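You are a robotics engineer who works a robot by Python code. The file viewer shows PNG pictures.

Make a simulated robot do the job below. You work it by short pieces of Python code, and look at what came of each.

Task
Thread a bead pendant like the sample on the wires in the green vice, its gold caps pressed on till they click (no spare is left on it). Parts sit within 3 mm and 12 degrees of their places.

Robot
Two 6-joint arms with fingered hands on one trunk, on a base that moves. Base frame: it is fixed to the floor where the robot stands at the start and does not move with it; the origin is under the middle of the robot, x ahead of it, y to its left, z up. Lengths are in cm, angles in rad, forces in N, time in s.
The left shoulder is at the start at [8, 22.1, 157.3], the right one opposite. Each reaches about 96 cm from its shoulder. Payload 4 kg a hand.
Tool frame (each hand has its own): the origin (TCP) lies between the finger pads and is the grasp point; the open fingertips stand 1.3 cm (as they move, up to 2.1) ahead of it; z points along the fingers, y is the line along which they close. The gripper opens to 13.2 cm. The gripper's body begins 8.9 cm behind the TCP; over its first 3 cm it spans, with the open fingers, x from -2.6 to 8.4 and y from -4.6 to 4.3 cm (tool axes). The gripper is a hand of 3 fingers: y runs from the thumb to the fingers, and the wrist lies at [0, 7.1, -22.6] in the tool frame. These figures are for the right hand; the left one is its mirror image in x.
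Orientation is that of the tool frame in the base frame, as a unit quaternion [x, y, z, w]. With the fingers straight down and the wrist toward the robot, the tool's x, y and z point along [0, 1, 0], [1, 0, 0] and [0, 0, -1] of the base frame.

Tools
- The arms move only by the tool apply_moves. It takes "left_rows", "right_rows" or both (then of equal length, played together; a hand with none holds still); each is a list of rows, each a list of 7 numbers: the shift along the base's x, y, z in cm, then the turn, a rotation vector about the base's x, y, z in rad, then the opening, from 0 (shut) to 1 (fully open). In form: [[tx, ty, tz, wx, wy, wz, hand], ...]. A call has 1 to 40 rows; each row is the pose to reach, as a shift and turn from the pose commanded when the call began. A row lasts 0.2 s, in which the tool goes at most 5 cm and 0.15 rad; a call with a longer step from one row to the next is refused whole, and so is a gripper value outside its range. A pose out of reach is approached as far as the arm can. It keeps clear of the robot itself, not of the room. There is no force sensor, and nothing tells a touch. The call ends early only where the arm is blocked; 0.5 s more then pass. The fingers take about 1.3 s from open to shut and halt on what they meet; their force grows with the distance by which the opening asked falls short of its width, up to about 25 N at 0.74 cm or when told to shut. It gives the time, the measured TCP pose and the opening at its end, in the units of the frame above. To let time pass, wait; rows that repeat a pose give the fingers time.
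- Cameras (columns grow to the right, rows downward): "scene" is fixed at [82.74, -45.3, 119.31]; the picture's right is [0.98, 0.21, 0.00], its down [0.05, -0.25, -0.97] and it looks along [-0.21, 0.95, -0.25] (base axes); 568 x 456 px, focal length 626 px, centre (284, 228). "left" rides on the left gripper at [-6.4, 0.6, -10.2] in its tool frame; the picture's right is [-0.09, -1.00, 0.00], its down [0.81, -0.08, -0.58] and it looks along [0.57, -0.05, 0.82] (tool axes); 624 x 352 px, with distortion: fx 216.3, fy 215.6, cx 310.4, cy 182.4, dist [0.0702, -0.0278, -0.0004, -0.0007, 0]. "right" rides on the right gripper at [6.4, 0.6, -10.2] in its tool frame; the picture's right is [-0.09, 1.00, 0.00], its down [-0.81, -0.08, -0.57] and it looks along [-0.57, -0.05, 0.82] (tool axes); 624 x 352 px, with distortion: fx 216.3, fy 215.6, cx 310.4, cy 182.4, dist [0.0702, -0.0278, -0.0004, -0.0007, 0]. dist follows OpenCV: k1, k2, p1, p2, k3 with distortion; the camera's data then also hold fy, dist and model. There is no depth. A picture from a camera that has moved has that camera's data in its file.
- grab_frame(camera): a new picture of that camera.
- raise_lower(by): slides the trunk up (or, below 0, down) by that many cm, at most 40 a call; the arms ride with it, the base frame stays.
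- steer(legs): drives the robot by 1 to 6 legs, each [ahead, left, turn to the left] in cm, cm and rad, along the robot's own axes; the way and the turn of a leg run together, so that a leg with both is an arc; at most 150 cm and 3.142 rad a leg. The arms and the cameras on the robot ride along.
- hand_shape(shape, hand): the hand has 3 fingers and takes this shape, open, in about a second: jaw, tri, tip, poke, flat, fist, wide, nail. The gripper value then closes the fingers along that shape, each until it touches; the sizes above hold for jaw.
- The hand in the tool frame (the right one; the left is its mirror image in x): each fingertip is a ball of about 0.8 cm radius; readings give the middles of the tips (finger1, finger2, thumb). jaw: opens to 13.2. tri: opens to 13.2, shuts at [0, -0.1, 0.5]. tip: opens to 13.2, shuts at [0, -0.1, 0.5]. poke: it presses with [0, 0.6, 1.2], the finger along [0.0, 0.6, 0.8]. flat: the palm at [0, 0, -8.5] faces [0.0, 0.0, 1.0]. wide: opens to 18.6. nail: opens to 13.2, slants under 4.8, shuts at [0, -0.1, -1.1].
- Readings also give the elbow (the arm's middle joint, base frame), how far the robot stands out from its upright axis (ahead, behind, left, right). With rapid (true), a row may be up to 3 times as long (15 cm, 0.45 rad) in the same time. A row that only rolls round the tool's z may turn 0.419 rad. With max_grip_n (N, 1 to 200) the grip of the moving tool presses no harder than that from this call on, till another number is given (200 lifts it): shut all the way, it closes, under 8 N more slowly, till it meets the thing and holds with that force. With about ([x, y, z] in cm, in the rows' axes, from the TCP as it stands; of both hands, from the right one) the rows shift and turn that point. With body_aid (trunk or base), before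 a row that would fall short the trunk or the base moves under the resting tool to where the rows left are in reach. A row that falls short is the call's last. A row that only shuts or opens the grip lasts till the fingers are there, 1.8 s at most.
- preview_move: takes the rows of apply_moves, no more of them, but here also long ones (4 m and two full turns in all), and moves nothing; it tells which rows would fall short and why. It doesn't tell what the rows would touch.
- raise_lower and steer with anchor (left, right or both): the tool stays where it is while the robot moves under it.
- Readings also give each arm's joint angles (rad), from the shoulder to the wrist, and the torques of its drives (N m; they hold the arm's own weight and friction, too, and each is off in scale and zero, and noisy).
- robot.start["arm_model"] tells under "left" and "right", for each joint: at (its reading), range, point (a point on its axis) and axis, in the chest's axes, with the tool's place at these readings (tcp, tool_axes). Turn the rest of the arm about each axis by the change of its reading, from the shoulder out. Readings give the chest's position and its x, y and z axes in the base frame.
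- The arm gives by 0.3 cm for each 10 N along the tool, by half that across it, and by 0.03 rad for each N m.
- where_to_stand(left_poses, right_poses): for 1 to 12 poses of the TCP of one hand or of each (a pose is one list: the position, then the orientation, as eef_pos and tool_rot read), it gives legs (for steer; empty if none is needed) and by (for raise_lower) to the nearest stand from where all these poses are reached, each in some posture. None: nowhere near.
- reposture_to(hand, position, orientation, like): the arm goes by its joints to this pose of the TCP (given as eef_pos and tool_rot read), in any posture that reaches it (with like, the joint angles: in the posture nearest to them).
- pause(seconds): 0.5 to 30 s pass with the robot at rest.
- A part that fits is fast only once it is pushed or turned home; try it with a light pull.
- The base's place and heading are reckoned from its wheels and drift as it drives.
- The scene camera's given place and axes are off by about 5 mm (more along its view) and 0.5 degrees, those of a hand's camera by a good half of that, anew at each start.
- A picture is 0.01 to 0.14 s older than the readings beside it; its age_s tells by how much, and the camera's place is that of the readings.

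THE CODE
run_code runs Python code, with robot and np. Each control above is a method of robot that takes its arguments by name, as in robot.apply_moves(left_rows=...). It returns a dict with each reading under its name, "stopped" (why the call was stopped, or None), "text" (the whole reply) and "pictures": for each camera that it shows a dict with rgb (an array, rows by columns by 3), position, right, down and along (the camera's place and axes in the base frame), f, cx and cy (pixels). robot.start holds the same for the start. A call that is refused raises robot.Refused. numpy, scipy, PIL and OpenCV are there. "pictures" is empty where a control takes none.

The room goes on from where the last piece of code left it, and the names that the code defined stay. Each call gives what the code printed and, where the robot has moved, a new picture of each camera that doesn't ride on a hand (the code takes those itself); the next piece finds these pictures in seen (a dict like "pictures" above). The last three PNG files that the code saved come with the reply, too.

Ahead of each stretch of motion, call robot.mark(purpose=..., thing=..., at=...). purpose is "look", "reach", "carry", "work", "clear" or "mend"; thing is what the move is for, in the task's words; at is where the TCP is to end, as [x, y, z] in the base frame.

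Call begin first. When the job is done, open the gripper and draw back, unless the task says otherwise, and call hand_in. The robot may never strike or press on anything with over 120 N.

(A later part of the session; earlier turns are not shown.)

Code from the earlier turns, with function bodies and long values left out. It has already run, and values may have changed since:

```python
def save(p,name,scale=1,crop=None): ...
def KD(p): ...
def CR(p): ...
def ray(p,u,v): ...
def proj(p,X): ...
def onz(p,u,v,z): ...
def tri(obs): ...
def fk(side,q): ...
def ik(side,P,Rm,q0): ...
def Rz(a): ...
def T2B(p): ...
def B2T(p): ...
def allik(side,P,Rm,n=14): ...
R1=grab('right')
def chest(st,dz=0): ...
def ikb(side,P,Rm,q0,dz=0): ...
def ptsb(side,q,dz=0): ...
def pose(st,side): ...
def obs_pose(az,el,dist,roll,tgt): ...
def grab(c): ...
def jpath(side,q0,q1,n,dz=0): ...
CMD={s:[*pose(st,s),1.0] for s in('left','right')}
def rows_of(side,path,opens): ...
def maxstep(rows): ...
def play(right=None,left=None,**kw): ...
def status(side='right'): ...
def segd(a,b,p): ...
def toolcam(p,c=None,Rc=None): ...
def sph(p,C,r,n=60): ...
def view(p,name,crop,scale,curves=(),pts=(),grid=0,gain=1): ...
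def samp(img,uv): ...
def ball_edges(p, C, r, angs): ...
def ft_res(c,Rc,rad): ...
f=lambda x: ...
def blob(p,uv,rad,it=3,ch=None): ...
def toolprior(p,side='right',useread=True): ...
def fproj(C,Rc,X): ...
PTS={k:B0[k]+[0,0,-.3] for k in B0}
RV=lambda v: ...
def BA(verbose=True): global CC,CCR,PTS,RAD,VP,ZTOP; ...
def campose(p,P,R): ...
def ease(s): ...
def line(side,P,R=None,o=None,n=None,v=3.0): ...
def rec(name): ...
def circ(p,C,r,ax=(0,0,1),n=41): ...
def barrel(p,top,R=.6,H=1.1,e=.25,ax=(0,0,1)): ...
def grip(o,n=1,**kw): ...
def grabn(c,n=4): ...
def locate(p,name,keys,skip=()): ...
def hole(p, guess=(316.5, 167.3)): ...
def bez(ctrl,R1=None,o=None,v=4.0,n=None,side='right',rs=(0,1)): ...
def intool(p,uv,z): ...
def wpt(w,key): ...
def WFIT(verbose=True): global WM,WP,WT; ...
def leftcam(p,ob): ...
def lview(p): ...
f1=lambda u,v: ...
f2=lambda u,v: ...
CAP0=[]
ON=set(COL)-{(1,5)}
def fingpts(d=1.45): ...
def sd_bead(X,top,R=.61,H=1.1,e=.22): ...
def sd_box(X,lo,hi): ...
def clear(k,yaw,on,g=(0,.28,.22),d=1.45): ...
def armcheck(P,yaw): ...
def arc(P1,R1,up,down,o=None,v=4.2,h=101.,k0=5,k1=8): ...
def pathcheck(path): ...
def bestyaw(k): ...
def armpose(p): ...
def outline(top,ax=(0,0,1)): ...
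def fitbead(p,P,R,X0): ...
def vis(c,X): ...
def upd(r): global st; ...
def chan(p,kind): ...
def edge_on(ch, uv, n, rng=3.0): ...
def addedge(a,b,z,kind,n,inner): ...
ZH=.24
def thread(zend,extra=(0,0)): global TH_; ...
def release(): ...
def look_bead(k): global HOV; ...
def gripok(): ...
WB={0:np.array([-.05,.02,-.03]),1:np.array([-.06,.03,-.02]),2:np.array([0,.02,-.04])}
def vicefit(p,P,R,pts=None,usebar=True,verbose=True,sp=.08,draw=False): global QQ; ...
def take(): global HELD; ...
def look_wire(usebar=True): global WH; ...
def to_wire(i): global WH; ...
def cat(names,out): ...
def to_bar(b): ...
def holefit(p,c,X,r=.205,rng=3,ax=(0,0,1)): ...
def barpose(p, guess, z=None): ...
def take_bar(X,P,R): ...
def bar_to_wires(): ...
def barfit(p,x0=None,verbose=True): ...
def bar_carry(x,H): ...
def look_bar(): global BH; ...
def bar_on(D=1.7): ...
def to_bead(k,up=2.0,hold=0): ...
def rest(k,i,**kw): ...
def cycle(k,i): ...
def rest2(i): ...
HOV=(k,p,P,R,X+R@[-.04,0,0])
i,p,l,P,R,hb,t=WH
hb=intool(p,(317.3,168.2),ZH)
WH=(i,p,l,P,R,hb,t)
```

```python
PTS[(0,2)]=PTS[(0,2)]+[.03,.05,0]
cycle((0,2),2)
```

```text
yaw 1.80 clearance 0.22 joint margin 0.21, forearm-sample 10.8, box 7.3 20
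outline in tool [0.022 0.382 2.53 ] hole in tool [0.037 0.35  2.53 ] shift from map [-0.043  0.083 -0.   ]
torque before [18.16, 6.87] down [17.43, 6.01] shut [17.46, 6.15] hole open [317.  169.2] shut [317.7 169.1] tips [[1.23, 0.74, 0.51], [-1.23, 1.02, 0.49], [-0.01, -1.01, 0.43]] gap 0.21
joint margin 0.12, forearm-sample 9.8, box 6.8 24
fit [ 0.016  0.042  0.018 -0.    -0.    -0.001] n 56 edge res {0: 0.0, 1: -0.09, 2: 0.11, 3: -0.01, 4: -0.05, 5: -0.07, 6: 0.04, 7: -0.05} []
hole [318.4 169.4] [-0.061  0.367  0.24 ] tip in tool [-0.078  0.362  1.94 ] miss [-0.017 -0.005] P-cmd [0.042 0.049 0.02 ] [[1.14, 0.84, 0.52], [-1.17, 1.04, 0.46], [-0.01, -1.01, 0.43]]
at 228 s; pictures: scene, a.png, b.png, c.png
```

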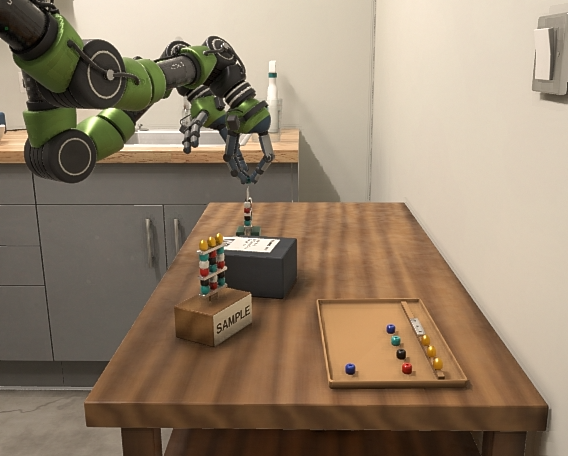

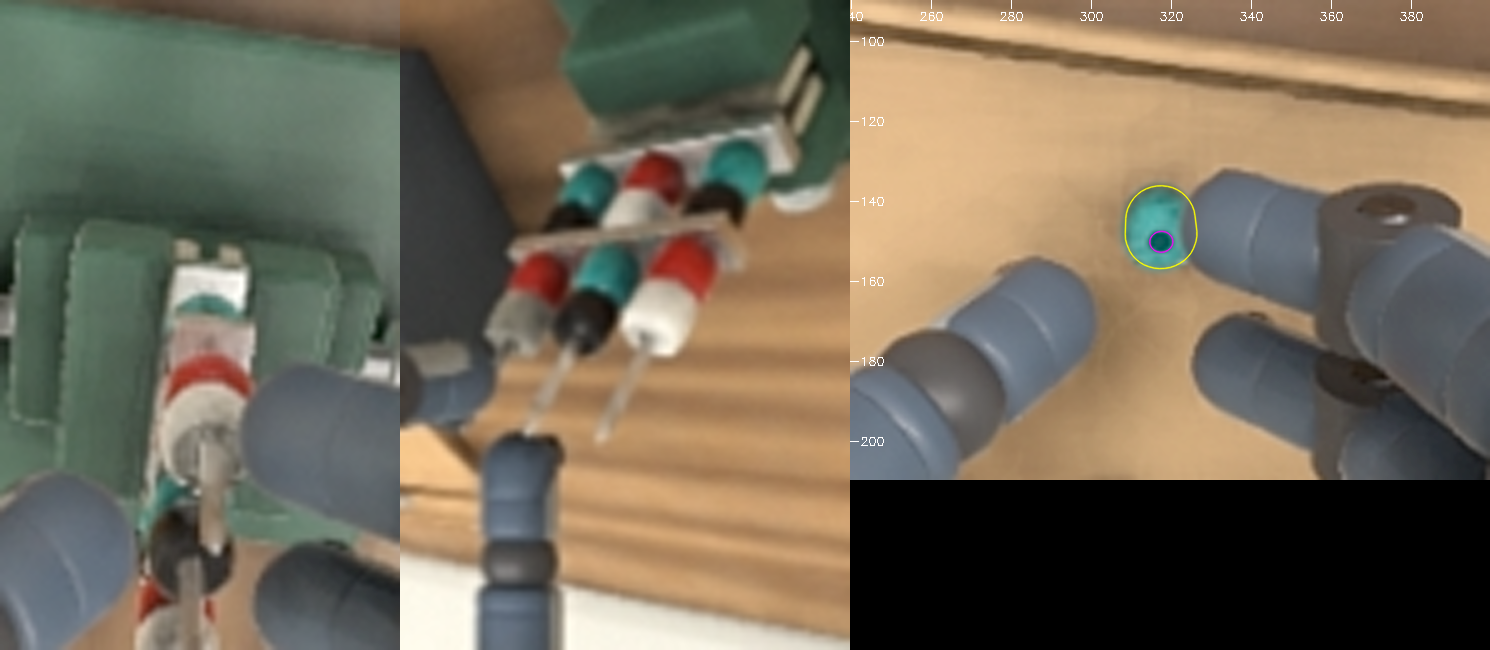

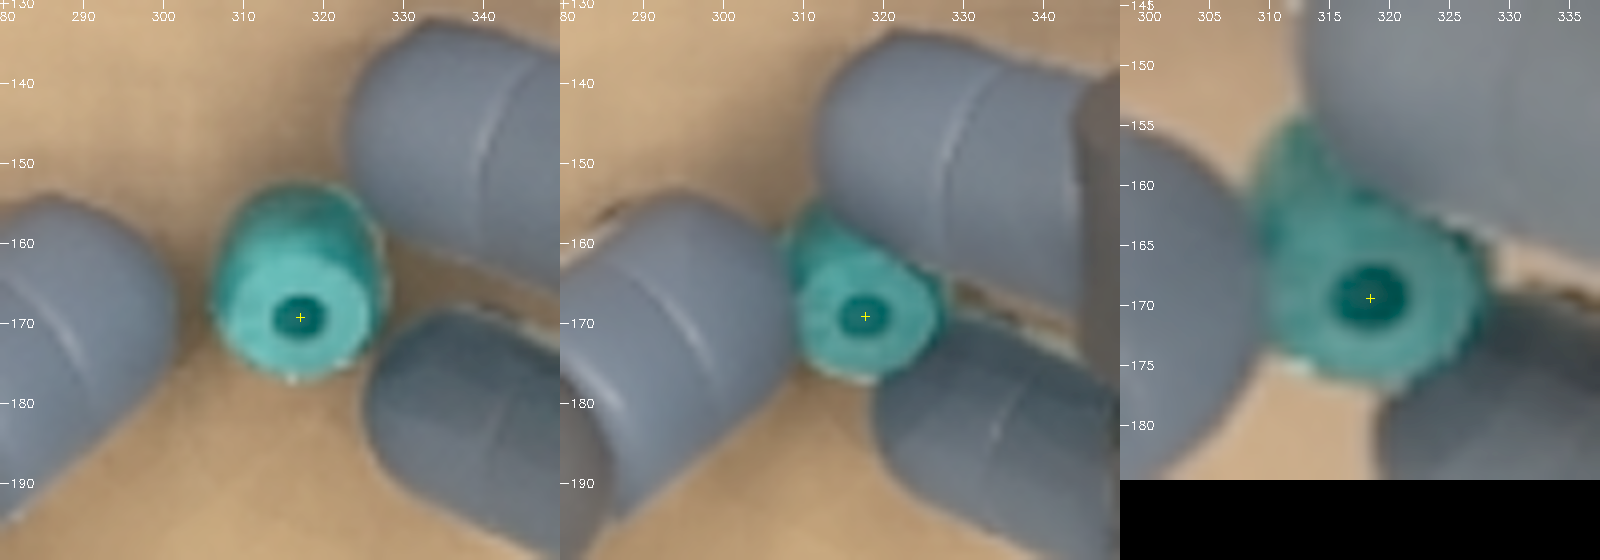

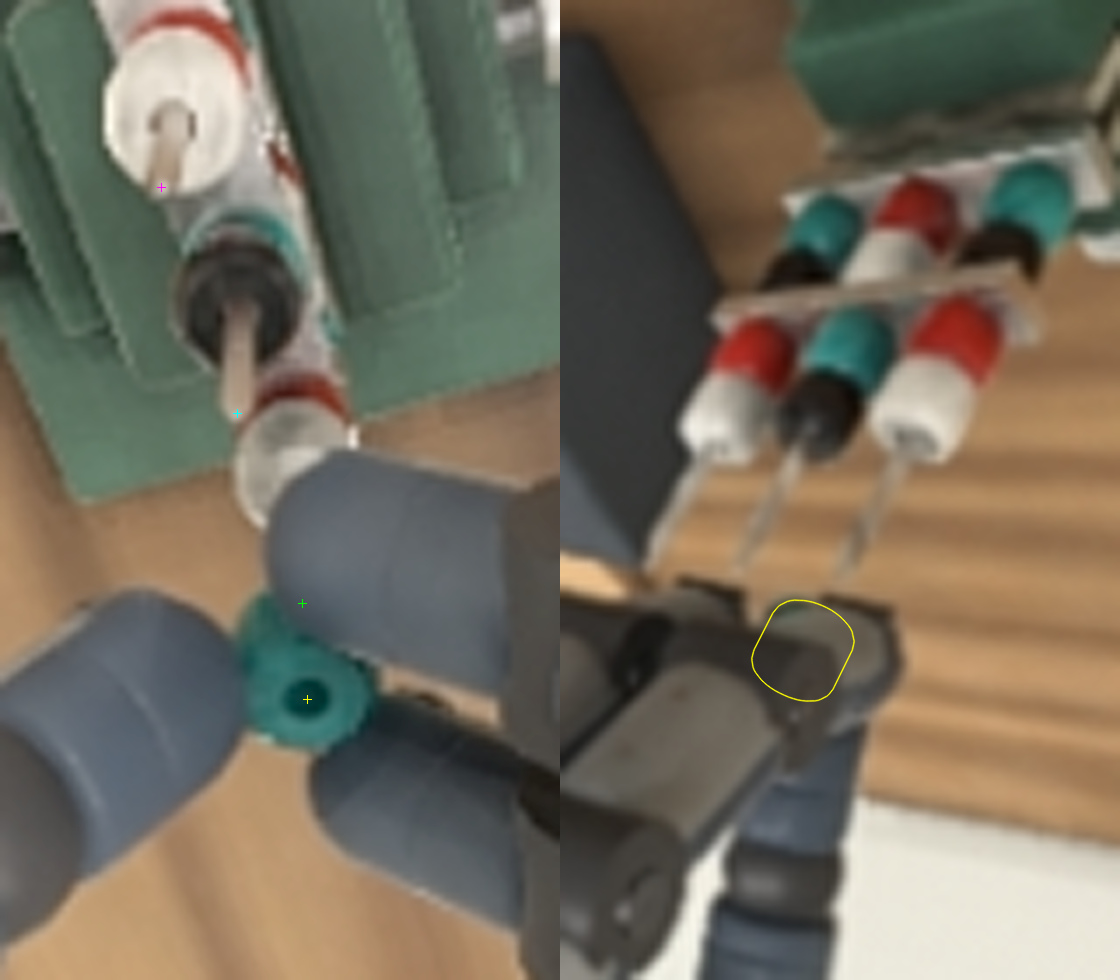

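```python
thread(.25,(.01,0))
```

```text
after: tip in tool [-0.031  0.37   0.224] hole was [318.4 169.4] now [318.3 171. ] torque [23.94, 7.46] [24.76, 7.03] [[1.14, 0.84, 0.52], [-1.17, 1.04, 0.46], [-0.01, -1.01, 0.43]]
at 229 s; pictures: scene, r.png
```

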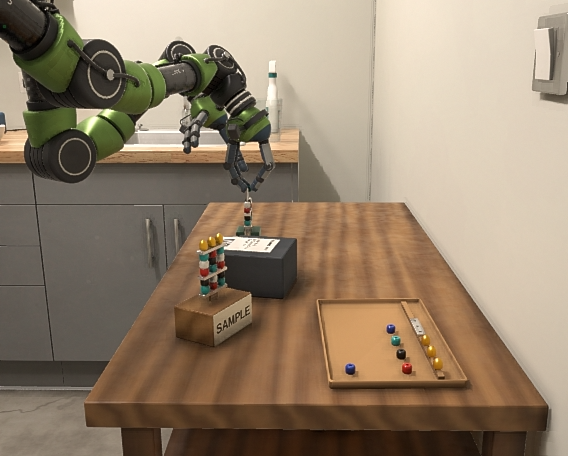

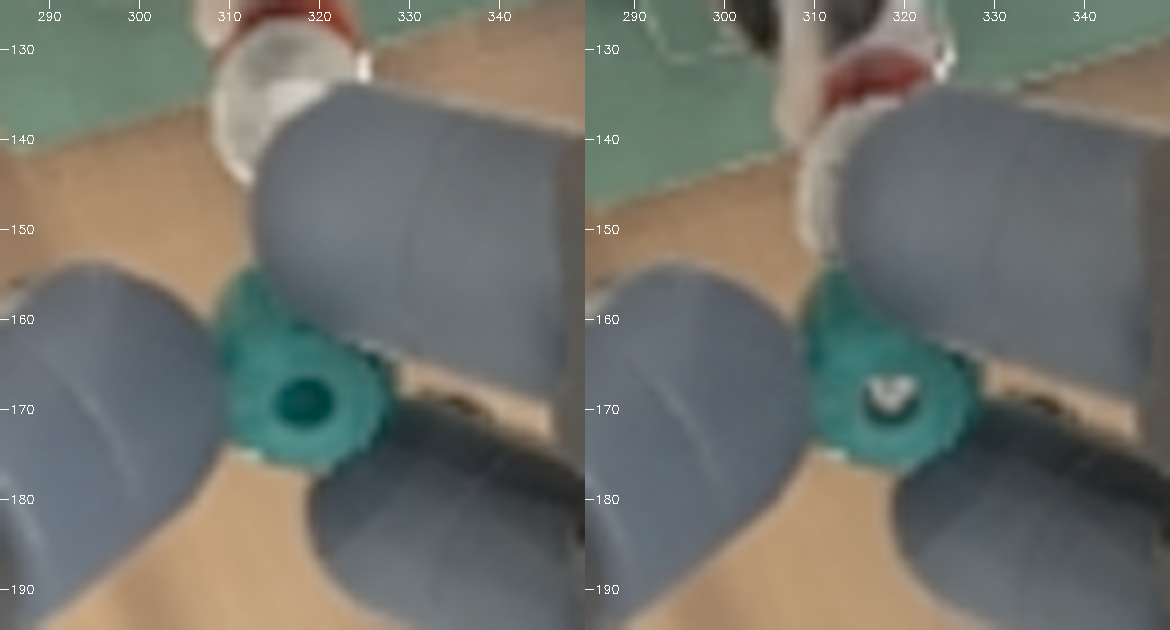

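```python
release();ok=to_bead((2,0));print(ok)
H20=HOV;k,p,P,R,X=HOV;c=campose(p,P,R)
view(p,'r.png',(160,60,480,300),4,pts=[proj(c,x) for x in CAP0],grid=20)
```

```text
yaw 2.60 clearance 0.36 joint margin 0.34, forearm-sample 15.0, box 8.0 25
outline in tool [0.143 0.205 2.515] hole in tool [0.107 0.203 2.515] shift from map [ 0.051 -0.159 -0.   ]
True
at 236 s; pictures: scene, rel.png, hov.png, r.png
```

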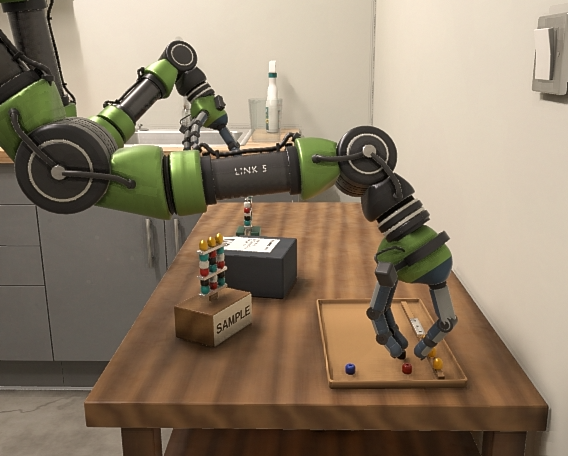

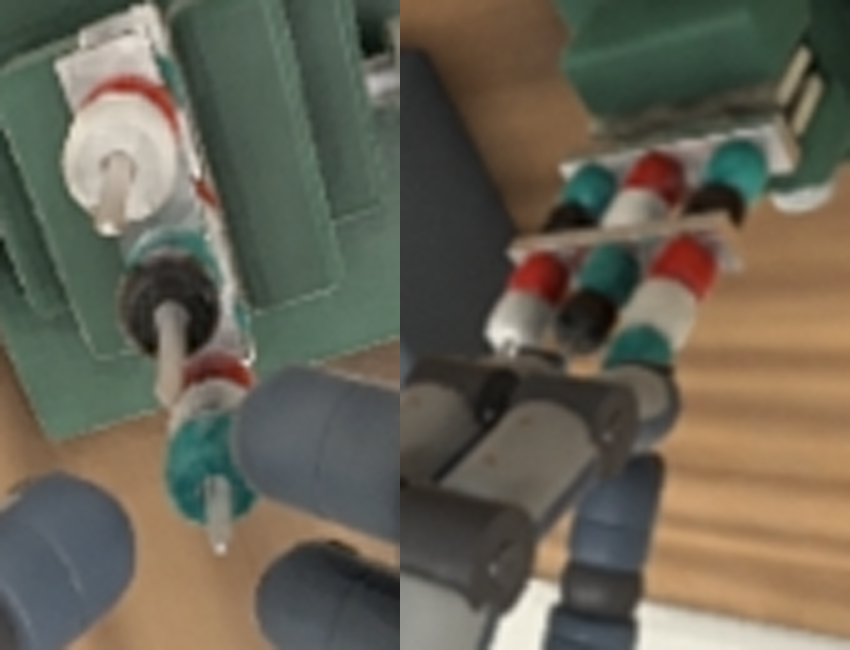

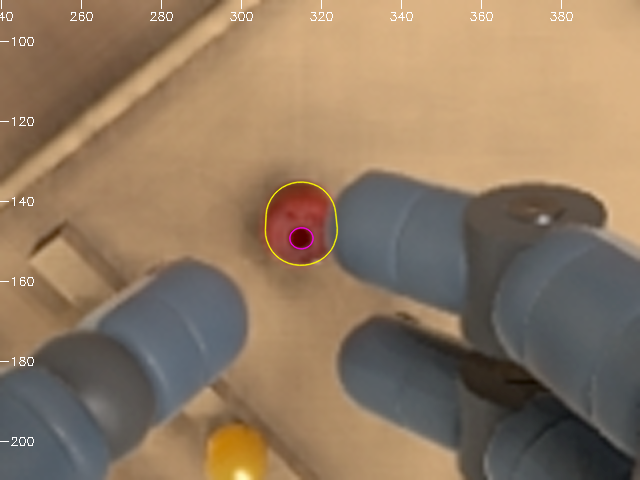

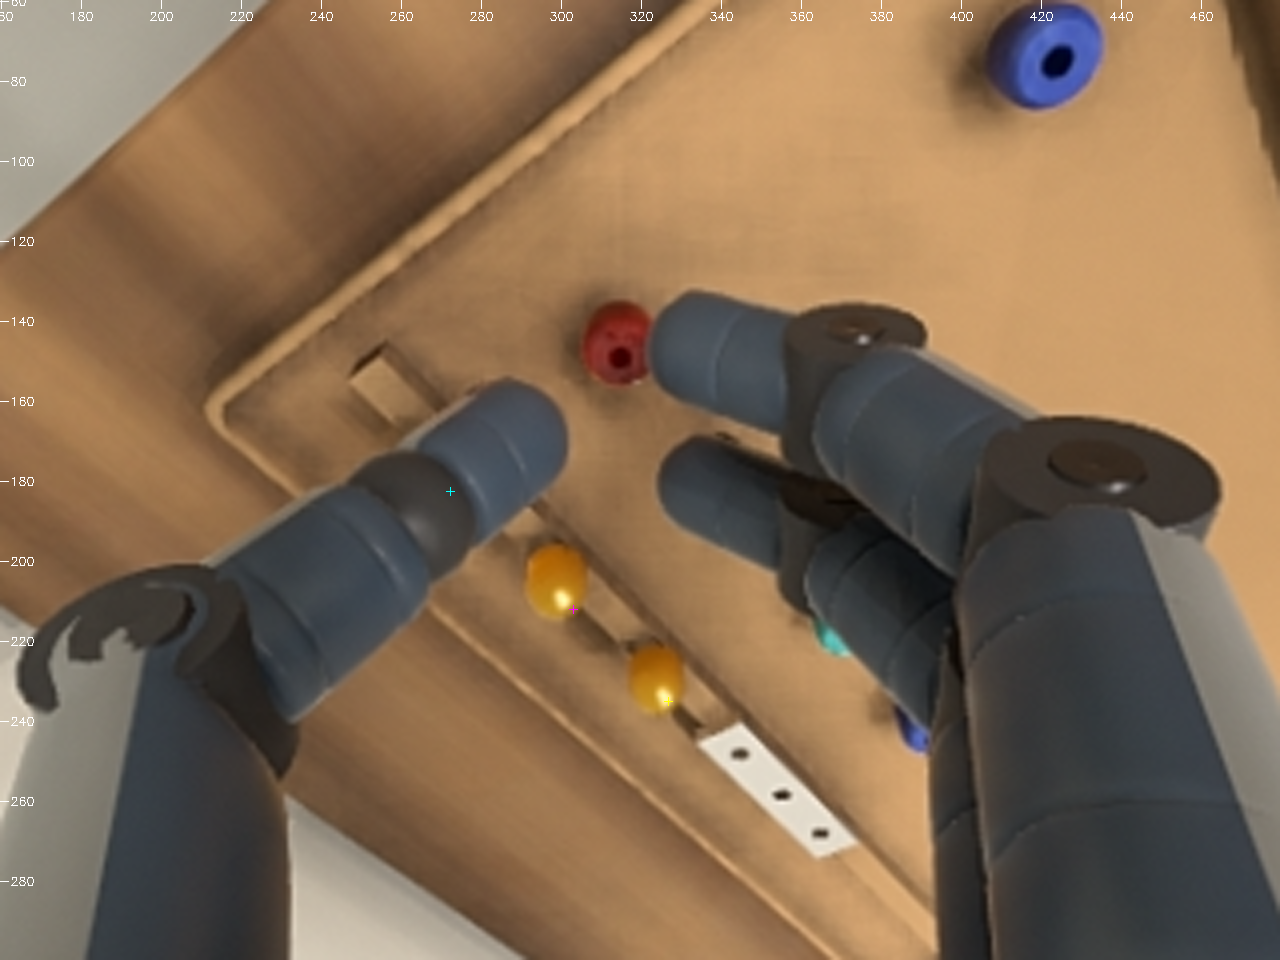

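```python
c1=campose(R1,*VP['R1']);H20c=campose(p,P,R)
r1=[f1(767,877),f1(745,982),f1(724,1085)];CAP=[]
for a,b in zip(r1,[(323.8,229.3),(298.8,205)]):
    X,e=tri([(c1,*a),(H20c,*b)]);print(B2T(X),e);CAP.append(X)
CAP.append(onz(c1,*r1[2],CAP[1][2]));print(B2T(CAP[2]))
CAP0=CAP;PTS[(2,0)]=HOV[4]
for y in(2.4,2.5,2.6): print(y,clear((2,0),y,ON))
view(p,'r.png',(280,185,345,250),16,grid=5)
view(grabn('scene',6),'s.png',(415,335,455,390),20)
```

```text
[41.983 12.01  81.817] [0.067, 0.067]
[42.048  8.647 81.747] [0.062, 0.062]
[42.15   5.06  81.747]
2.4 (np.float64(0.5572798513384326), (2, 1))
2.5 (np.float64(0.5037521089420178), 'cap2')
2.6 (np.float64(0.1880073762297445), 'cap2')
at 236 s; pictures: r.png, s.png
```

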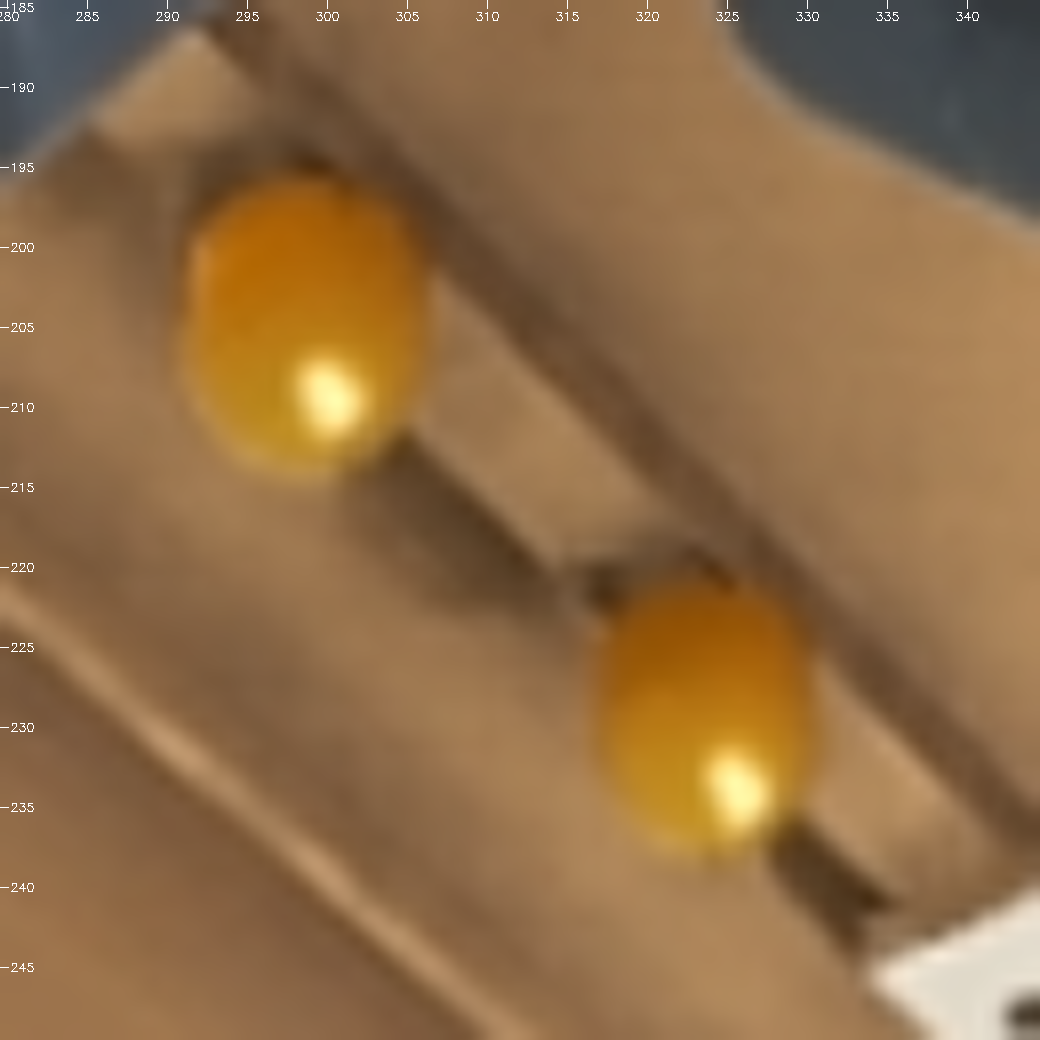

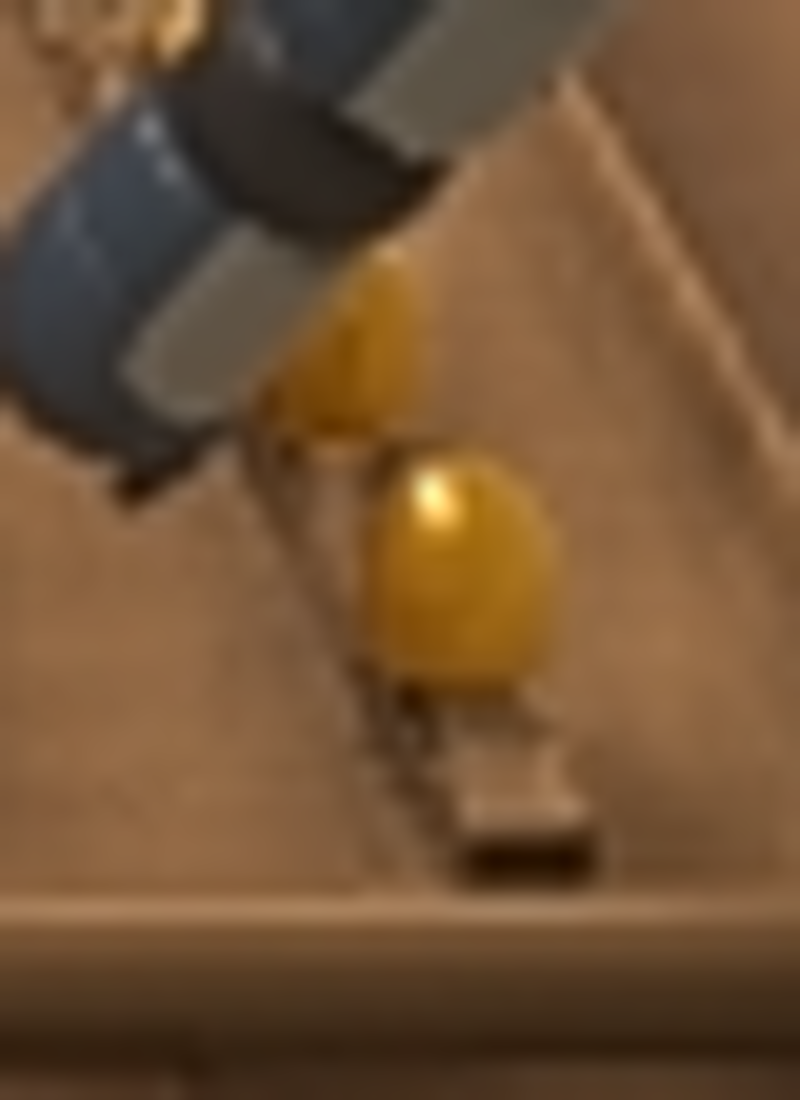

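```python
rest2(1)
```

```text
torque before [19.59, 7.59] down [19.31, 6.9] shut [19.0, 6.73] hole open [318.1 169.1] shut [317.4 169.2] tips [[1.21, 0.74, 0.56], [-1.24, 1.1, 0.5], [-0.02, -1.14, 0.45]] gap 0.35
joint margin 0.38, forearm-sample 14.6, box 8.5 27
fit [-0.094  0.1    0.106 -0.     0.    -0.001] n 47 edge res {0: 0.21, 1: -0.1, 2: 0.1, 3: 0.11, 5: -0.08, 6: 0.11, 7: -0.13} []
hole [318.  169.2] [-0.046  0.345  0.24 ] tip in tool [-0.069  0.362  1.92 ] miss [-0.024  0.017] P-cmd [0.047 0.041 0.021] [[1.23, 0.79, 0.49], [-1.19, 1.15, 0.63], [0.02, -0.99, 0.38]]
at 245 s; pictures: scene, h.png, b.png, c.png
```

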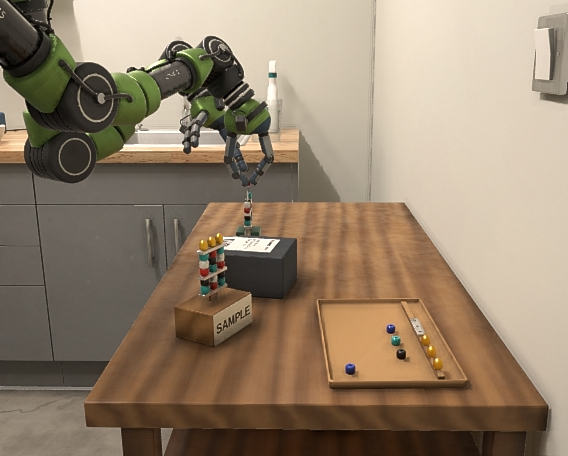

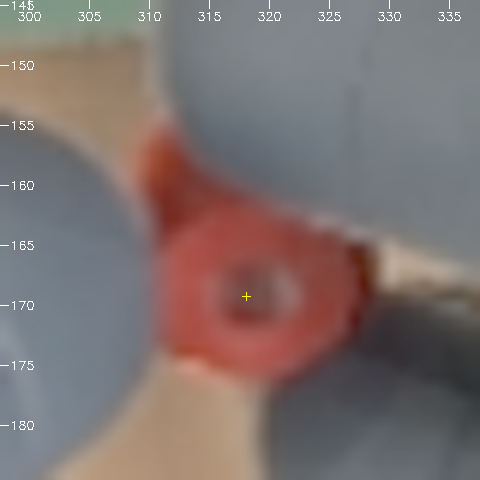

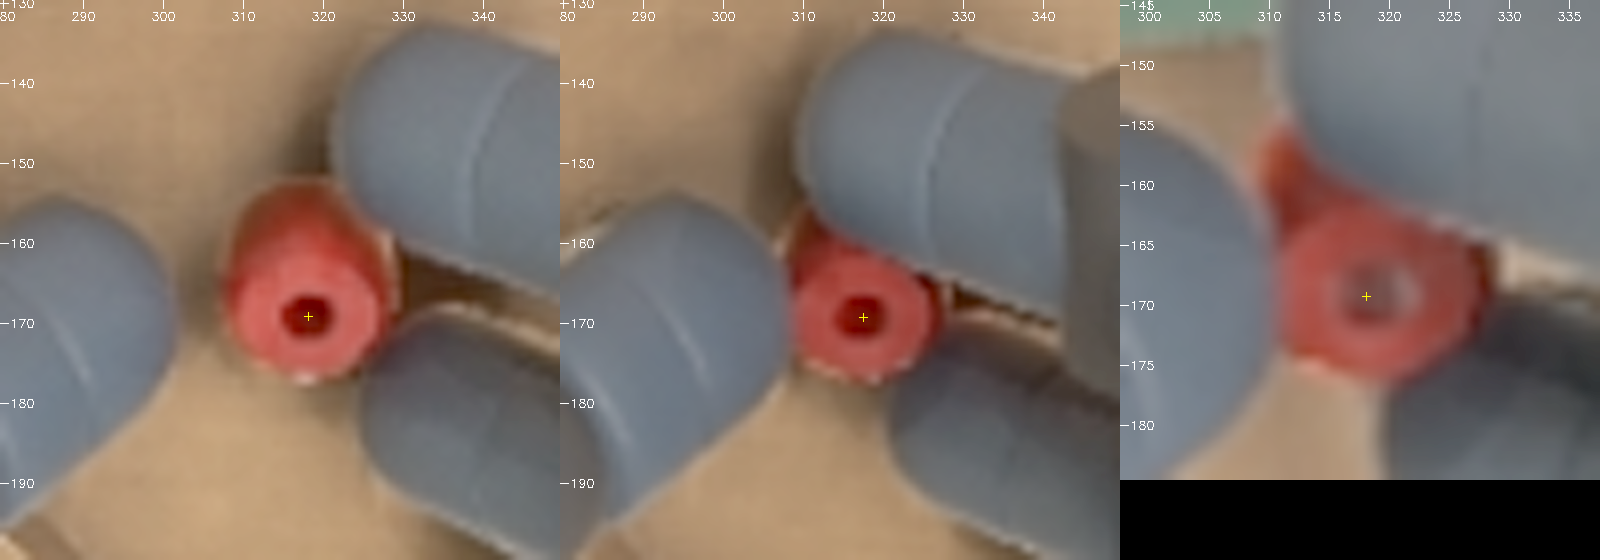

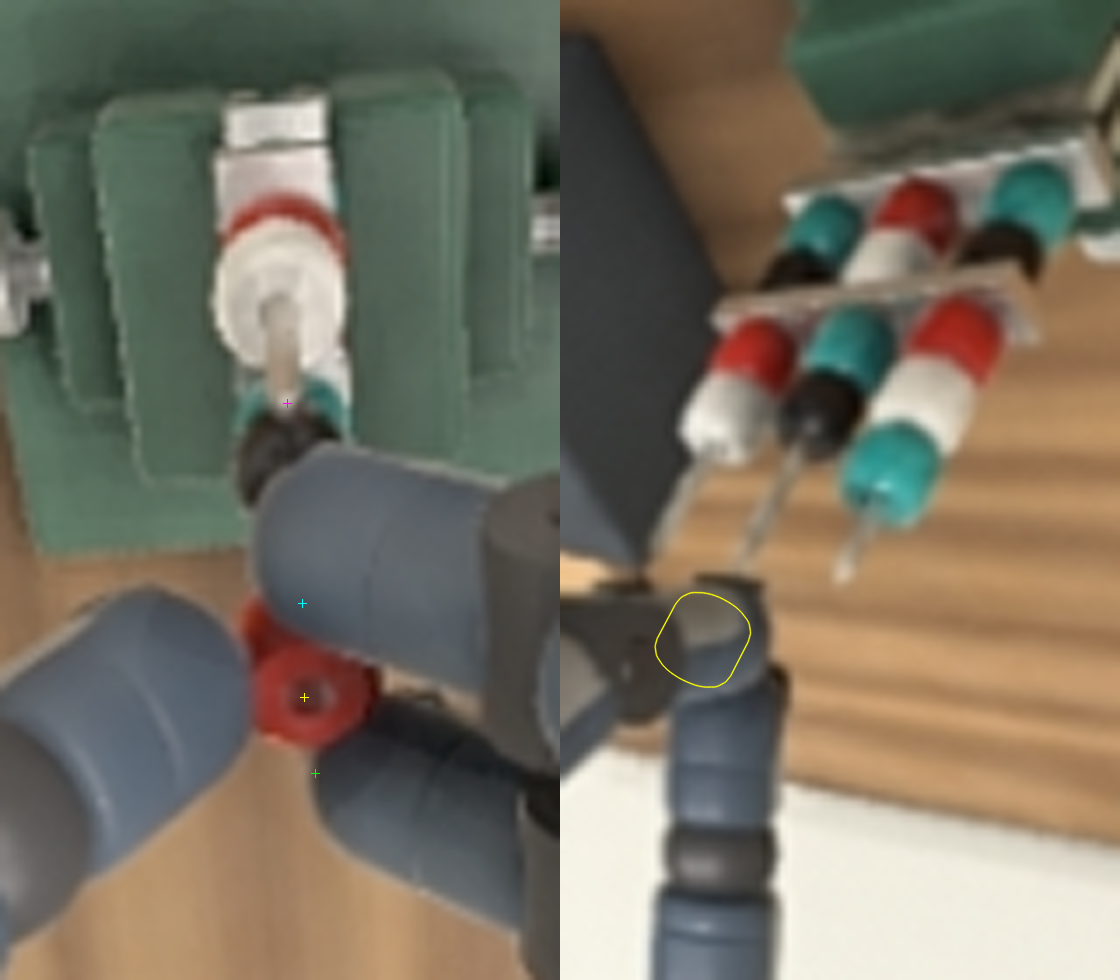

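```python
i,p,l,P,R,hb,t=WH;hb=intool(p,(318.9,169.1),ZH);print(hb)
P0,Rc,_=CMD['right'];Rn=Rz(-.1)@Rc;B=P0+Rc@hb+R@[t[0]-hb[0],t[1]-hb[1],0]-[0,0,.15]
play(right=line('right',B-Rn@hb,Rn,n=3));look_wire()
p=WH[1];view(p,'h.png',(298,145,338,185),12,pts=[hole(p)],grid=5,gain=1.8)
```

```text
[-0.044  0.397  0.24 ]
fit [ 0.02   0.072  0.089 -0.    -0.    -0.001] n 42 edge res {0: 0.1, 1: -0.04, 2: 0.11, 5: 0.05, 6: 0.0, 7: -0.1} []
hole [318.1 169.3] [-0.053  0.35   0.24 ] tip in tool [-0.042  0.363  1.809] miss [0.011 0.013] P-cmd [0.015 0.047 0.06 ] [[1.23, 0.79, 0.49], [-1.19, 1.15, 0.63], [0.02, -0.99, 0.38]]
at 246 s; pictures: scene, r.png, h.png
```

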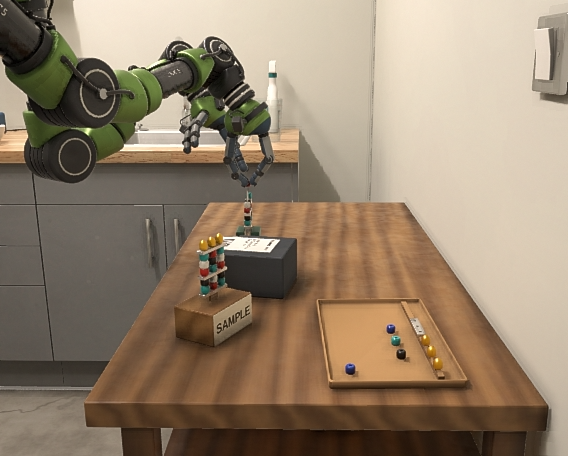

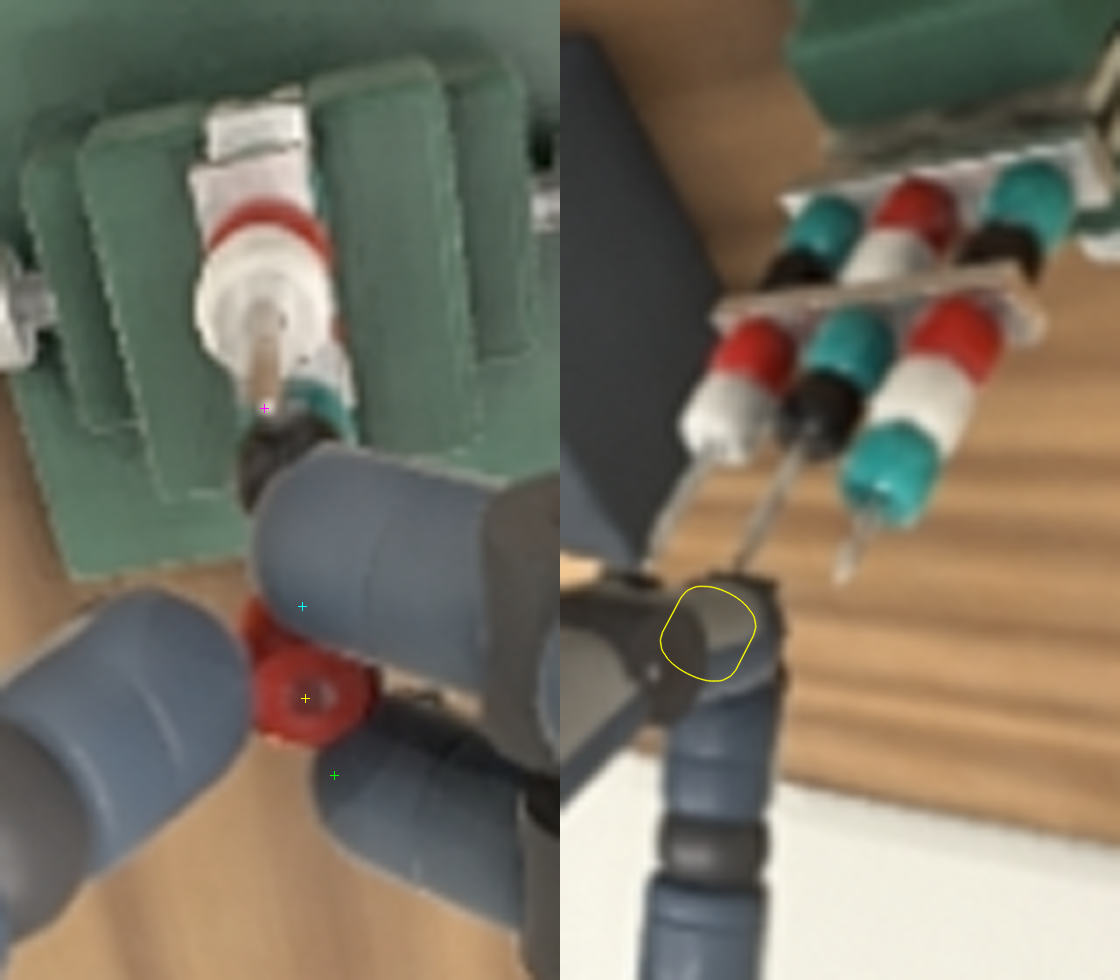

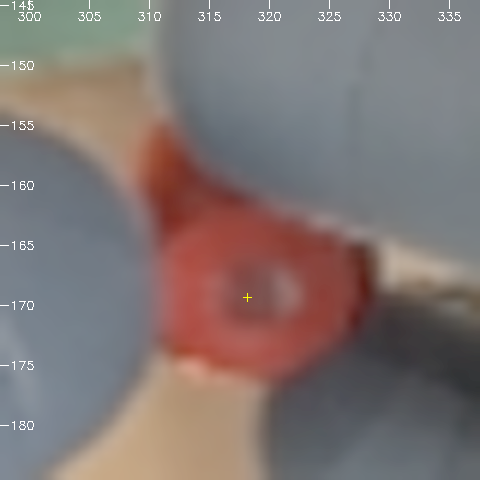

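```python
i,p,l,P,R,hb,t=WH;hb=intool(p,(318.9,169.1),ZH);WH=(i,p,l,P,R,hb,t)
thread(.42,(0,.01))
```

```text
after: tip in tool [-0.098  0.386  0.377] hole was [318.1 169.3] now [318.8 169.6] torque [23.76, 6.98] [23.6, 7.01] [[1.23, 0.79, 0.49], [-1.19, 1.15, 0.63], [0.02, -0.99, 0.38]]
at 247 s; pictures: scene, r.png
```

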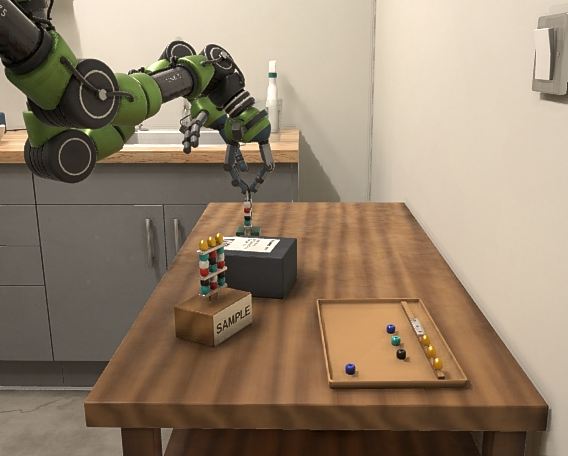

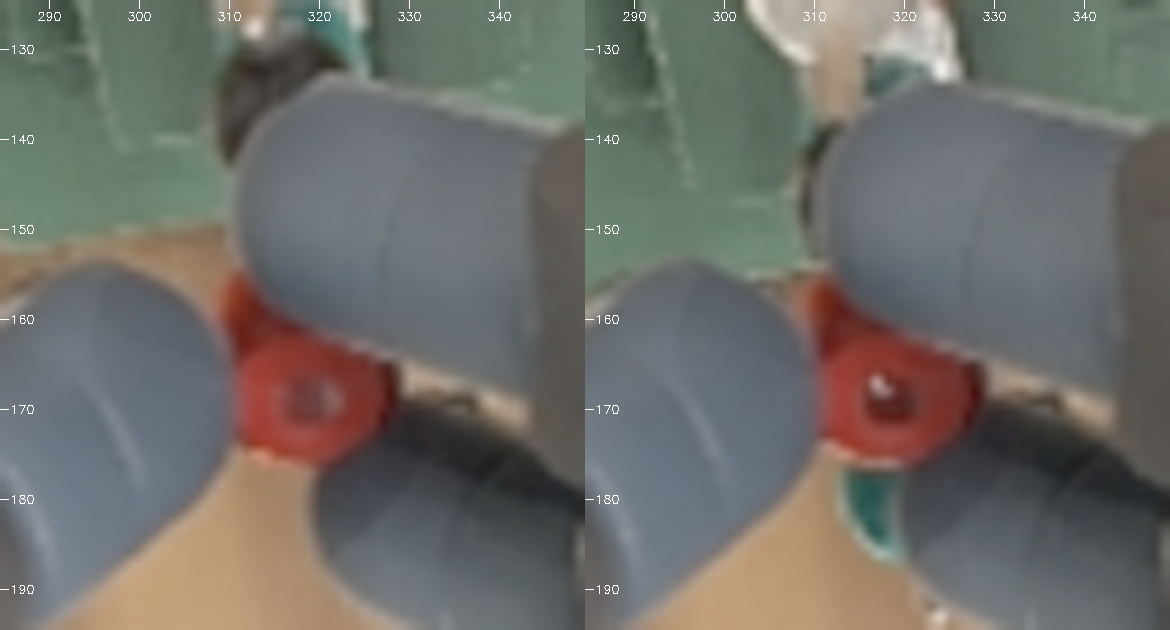

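```python
WB[0]=np.array([.03,.05,.03])
print(bestyaw((2,2)))
cycle((2,2),0);H22=HOV
```

```text
(np.float64(2.350000000000002), np.float64(0.24692537337638187))
yaw 2.35 clearance 0.25 joint margin 0.34, forearm-sample 12.5, box 7.8 22
outline in tool [-0.007  0.288  2.539] hole in tool [-0.003  0.277  2.539] shift from map [ 0.035  0.014 -0.   ]
torque before [20.89, 6.97] down [19.63, 7.04] shut [19.26, 6.13] hole open [316.3 167.8] shut [317.  167.6] tips [[1.22, 0.95, 0.64], [-1.24, 0.98, 0.56], [0.05, -1.12, 0.44]] gap 0.0
joint margin 0.42, forearm-sample 11.9, box 7.9 24
fit [ 0.027 -0.005  0.076 -0.    -0.    -0.   ] n 40 edge res {0: 0.19, 1: 0.0, 2: 0.0, 3: 0.32, 6: -0.03, 7: -0.07} []
hole [317.1 168.3] [0.02  0.298 0.24 ] tip in tool [0.018 0.28  1.939] miss [-0.002 -0.018] P-cmd [0.034 0.011 0.069] [[1.24, 0.78, 0.47], [-1.19, 0.99, 0.51], [-0.05, -1.1, 0.39]]
at 261 s; pictures: scene, a.png, b.png, c.png
```

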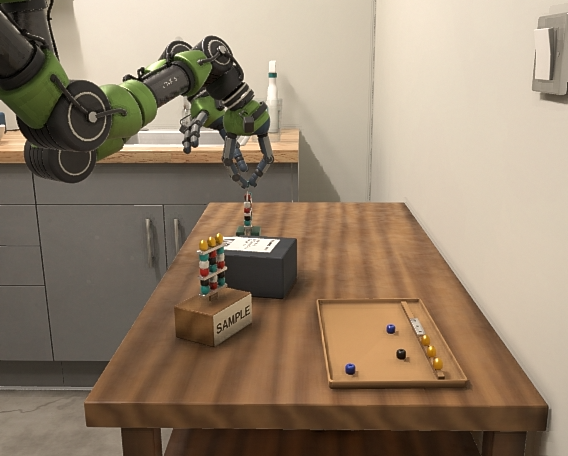

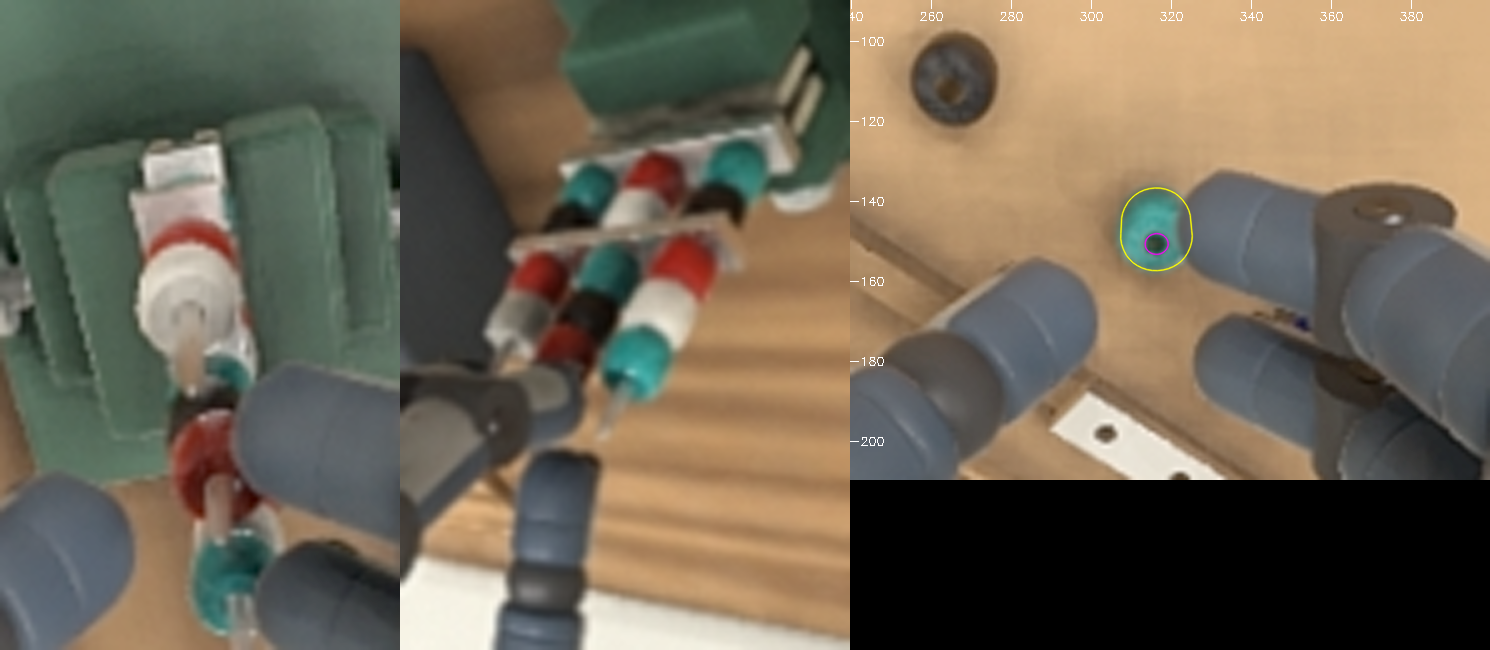

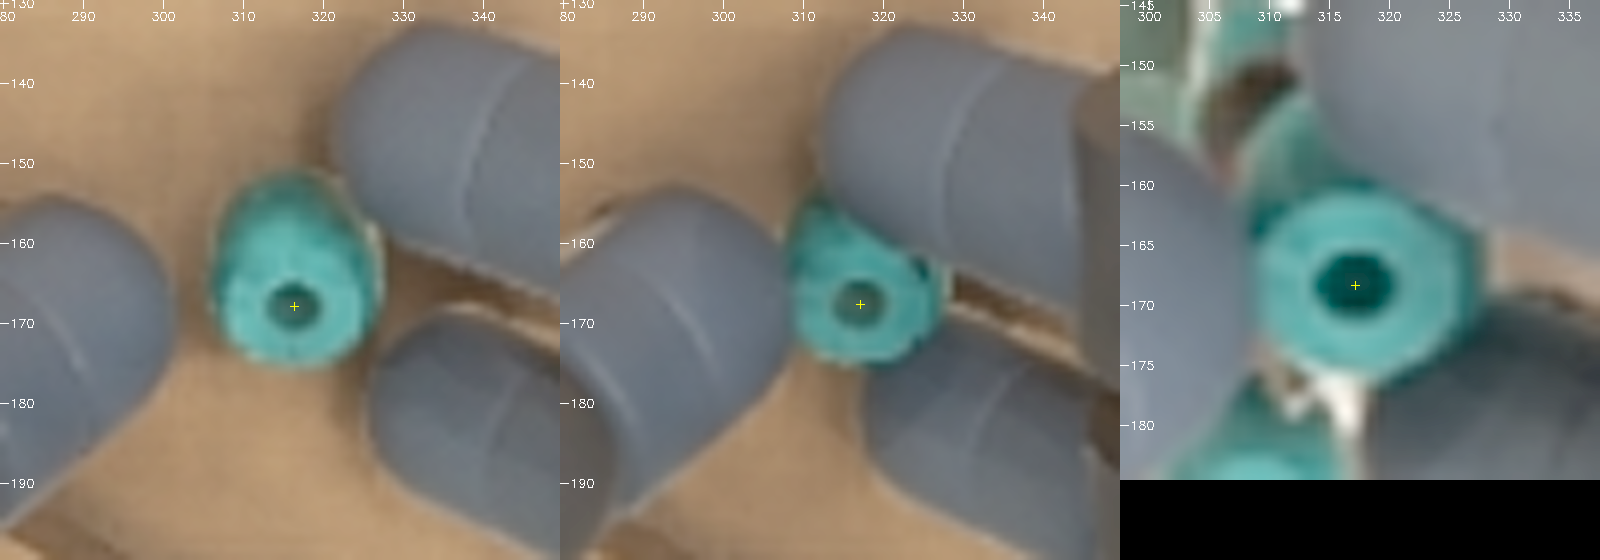

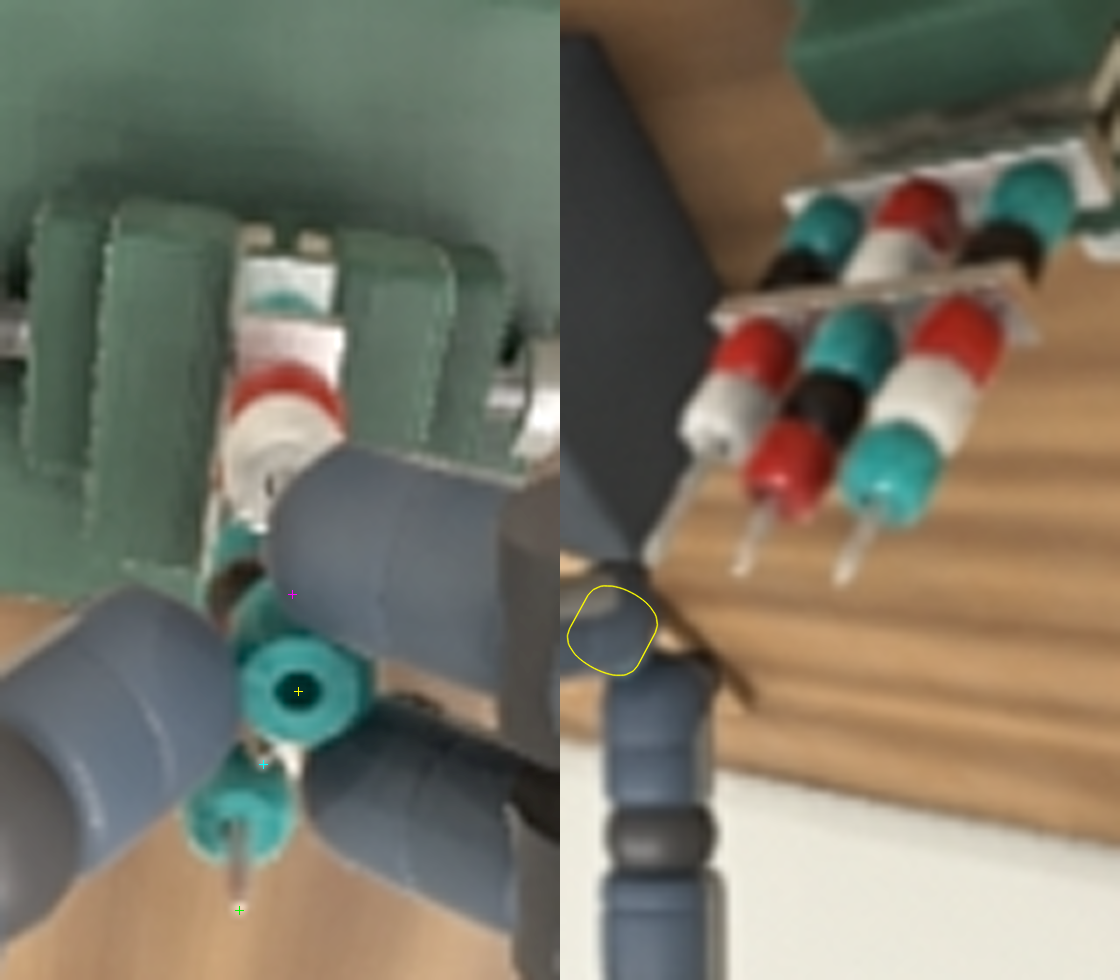

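```python
thread(.27,(0,-.01))
```

```text
after: tip in tool [-0.027  0.27   0.299] hole was [317.1 168.3] now [317.2 168.3] torque [21.51, 6.96] [21.21, 7.1] [[1.24, 0.78, 0.47], [-1.19, 0.99, 0.51], [-0.05, -1.1, 0.39]]
at 262 s; pictures: scene, r.png
```

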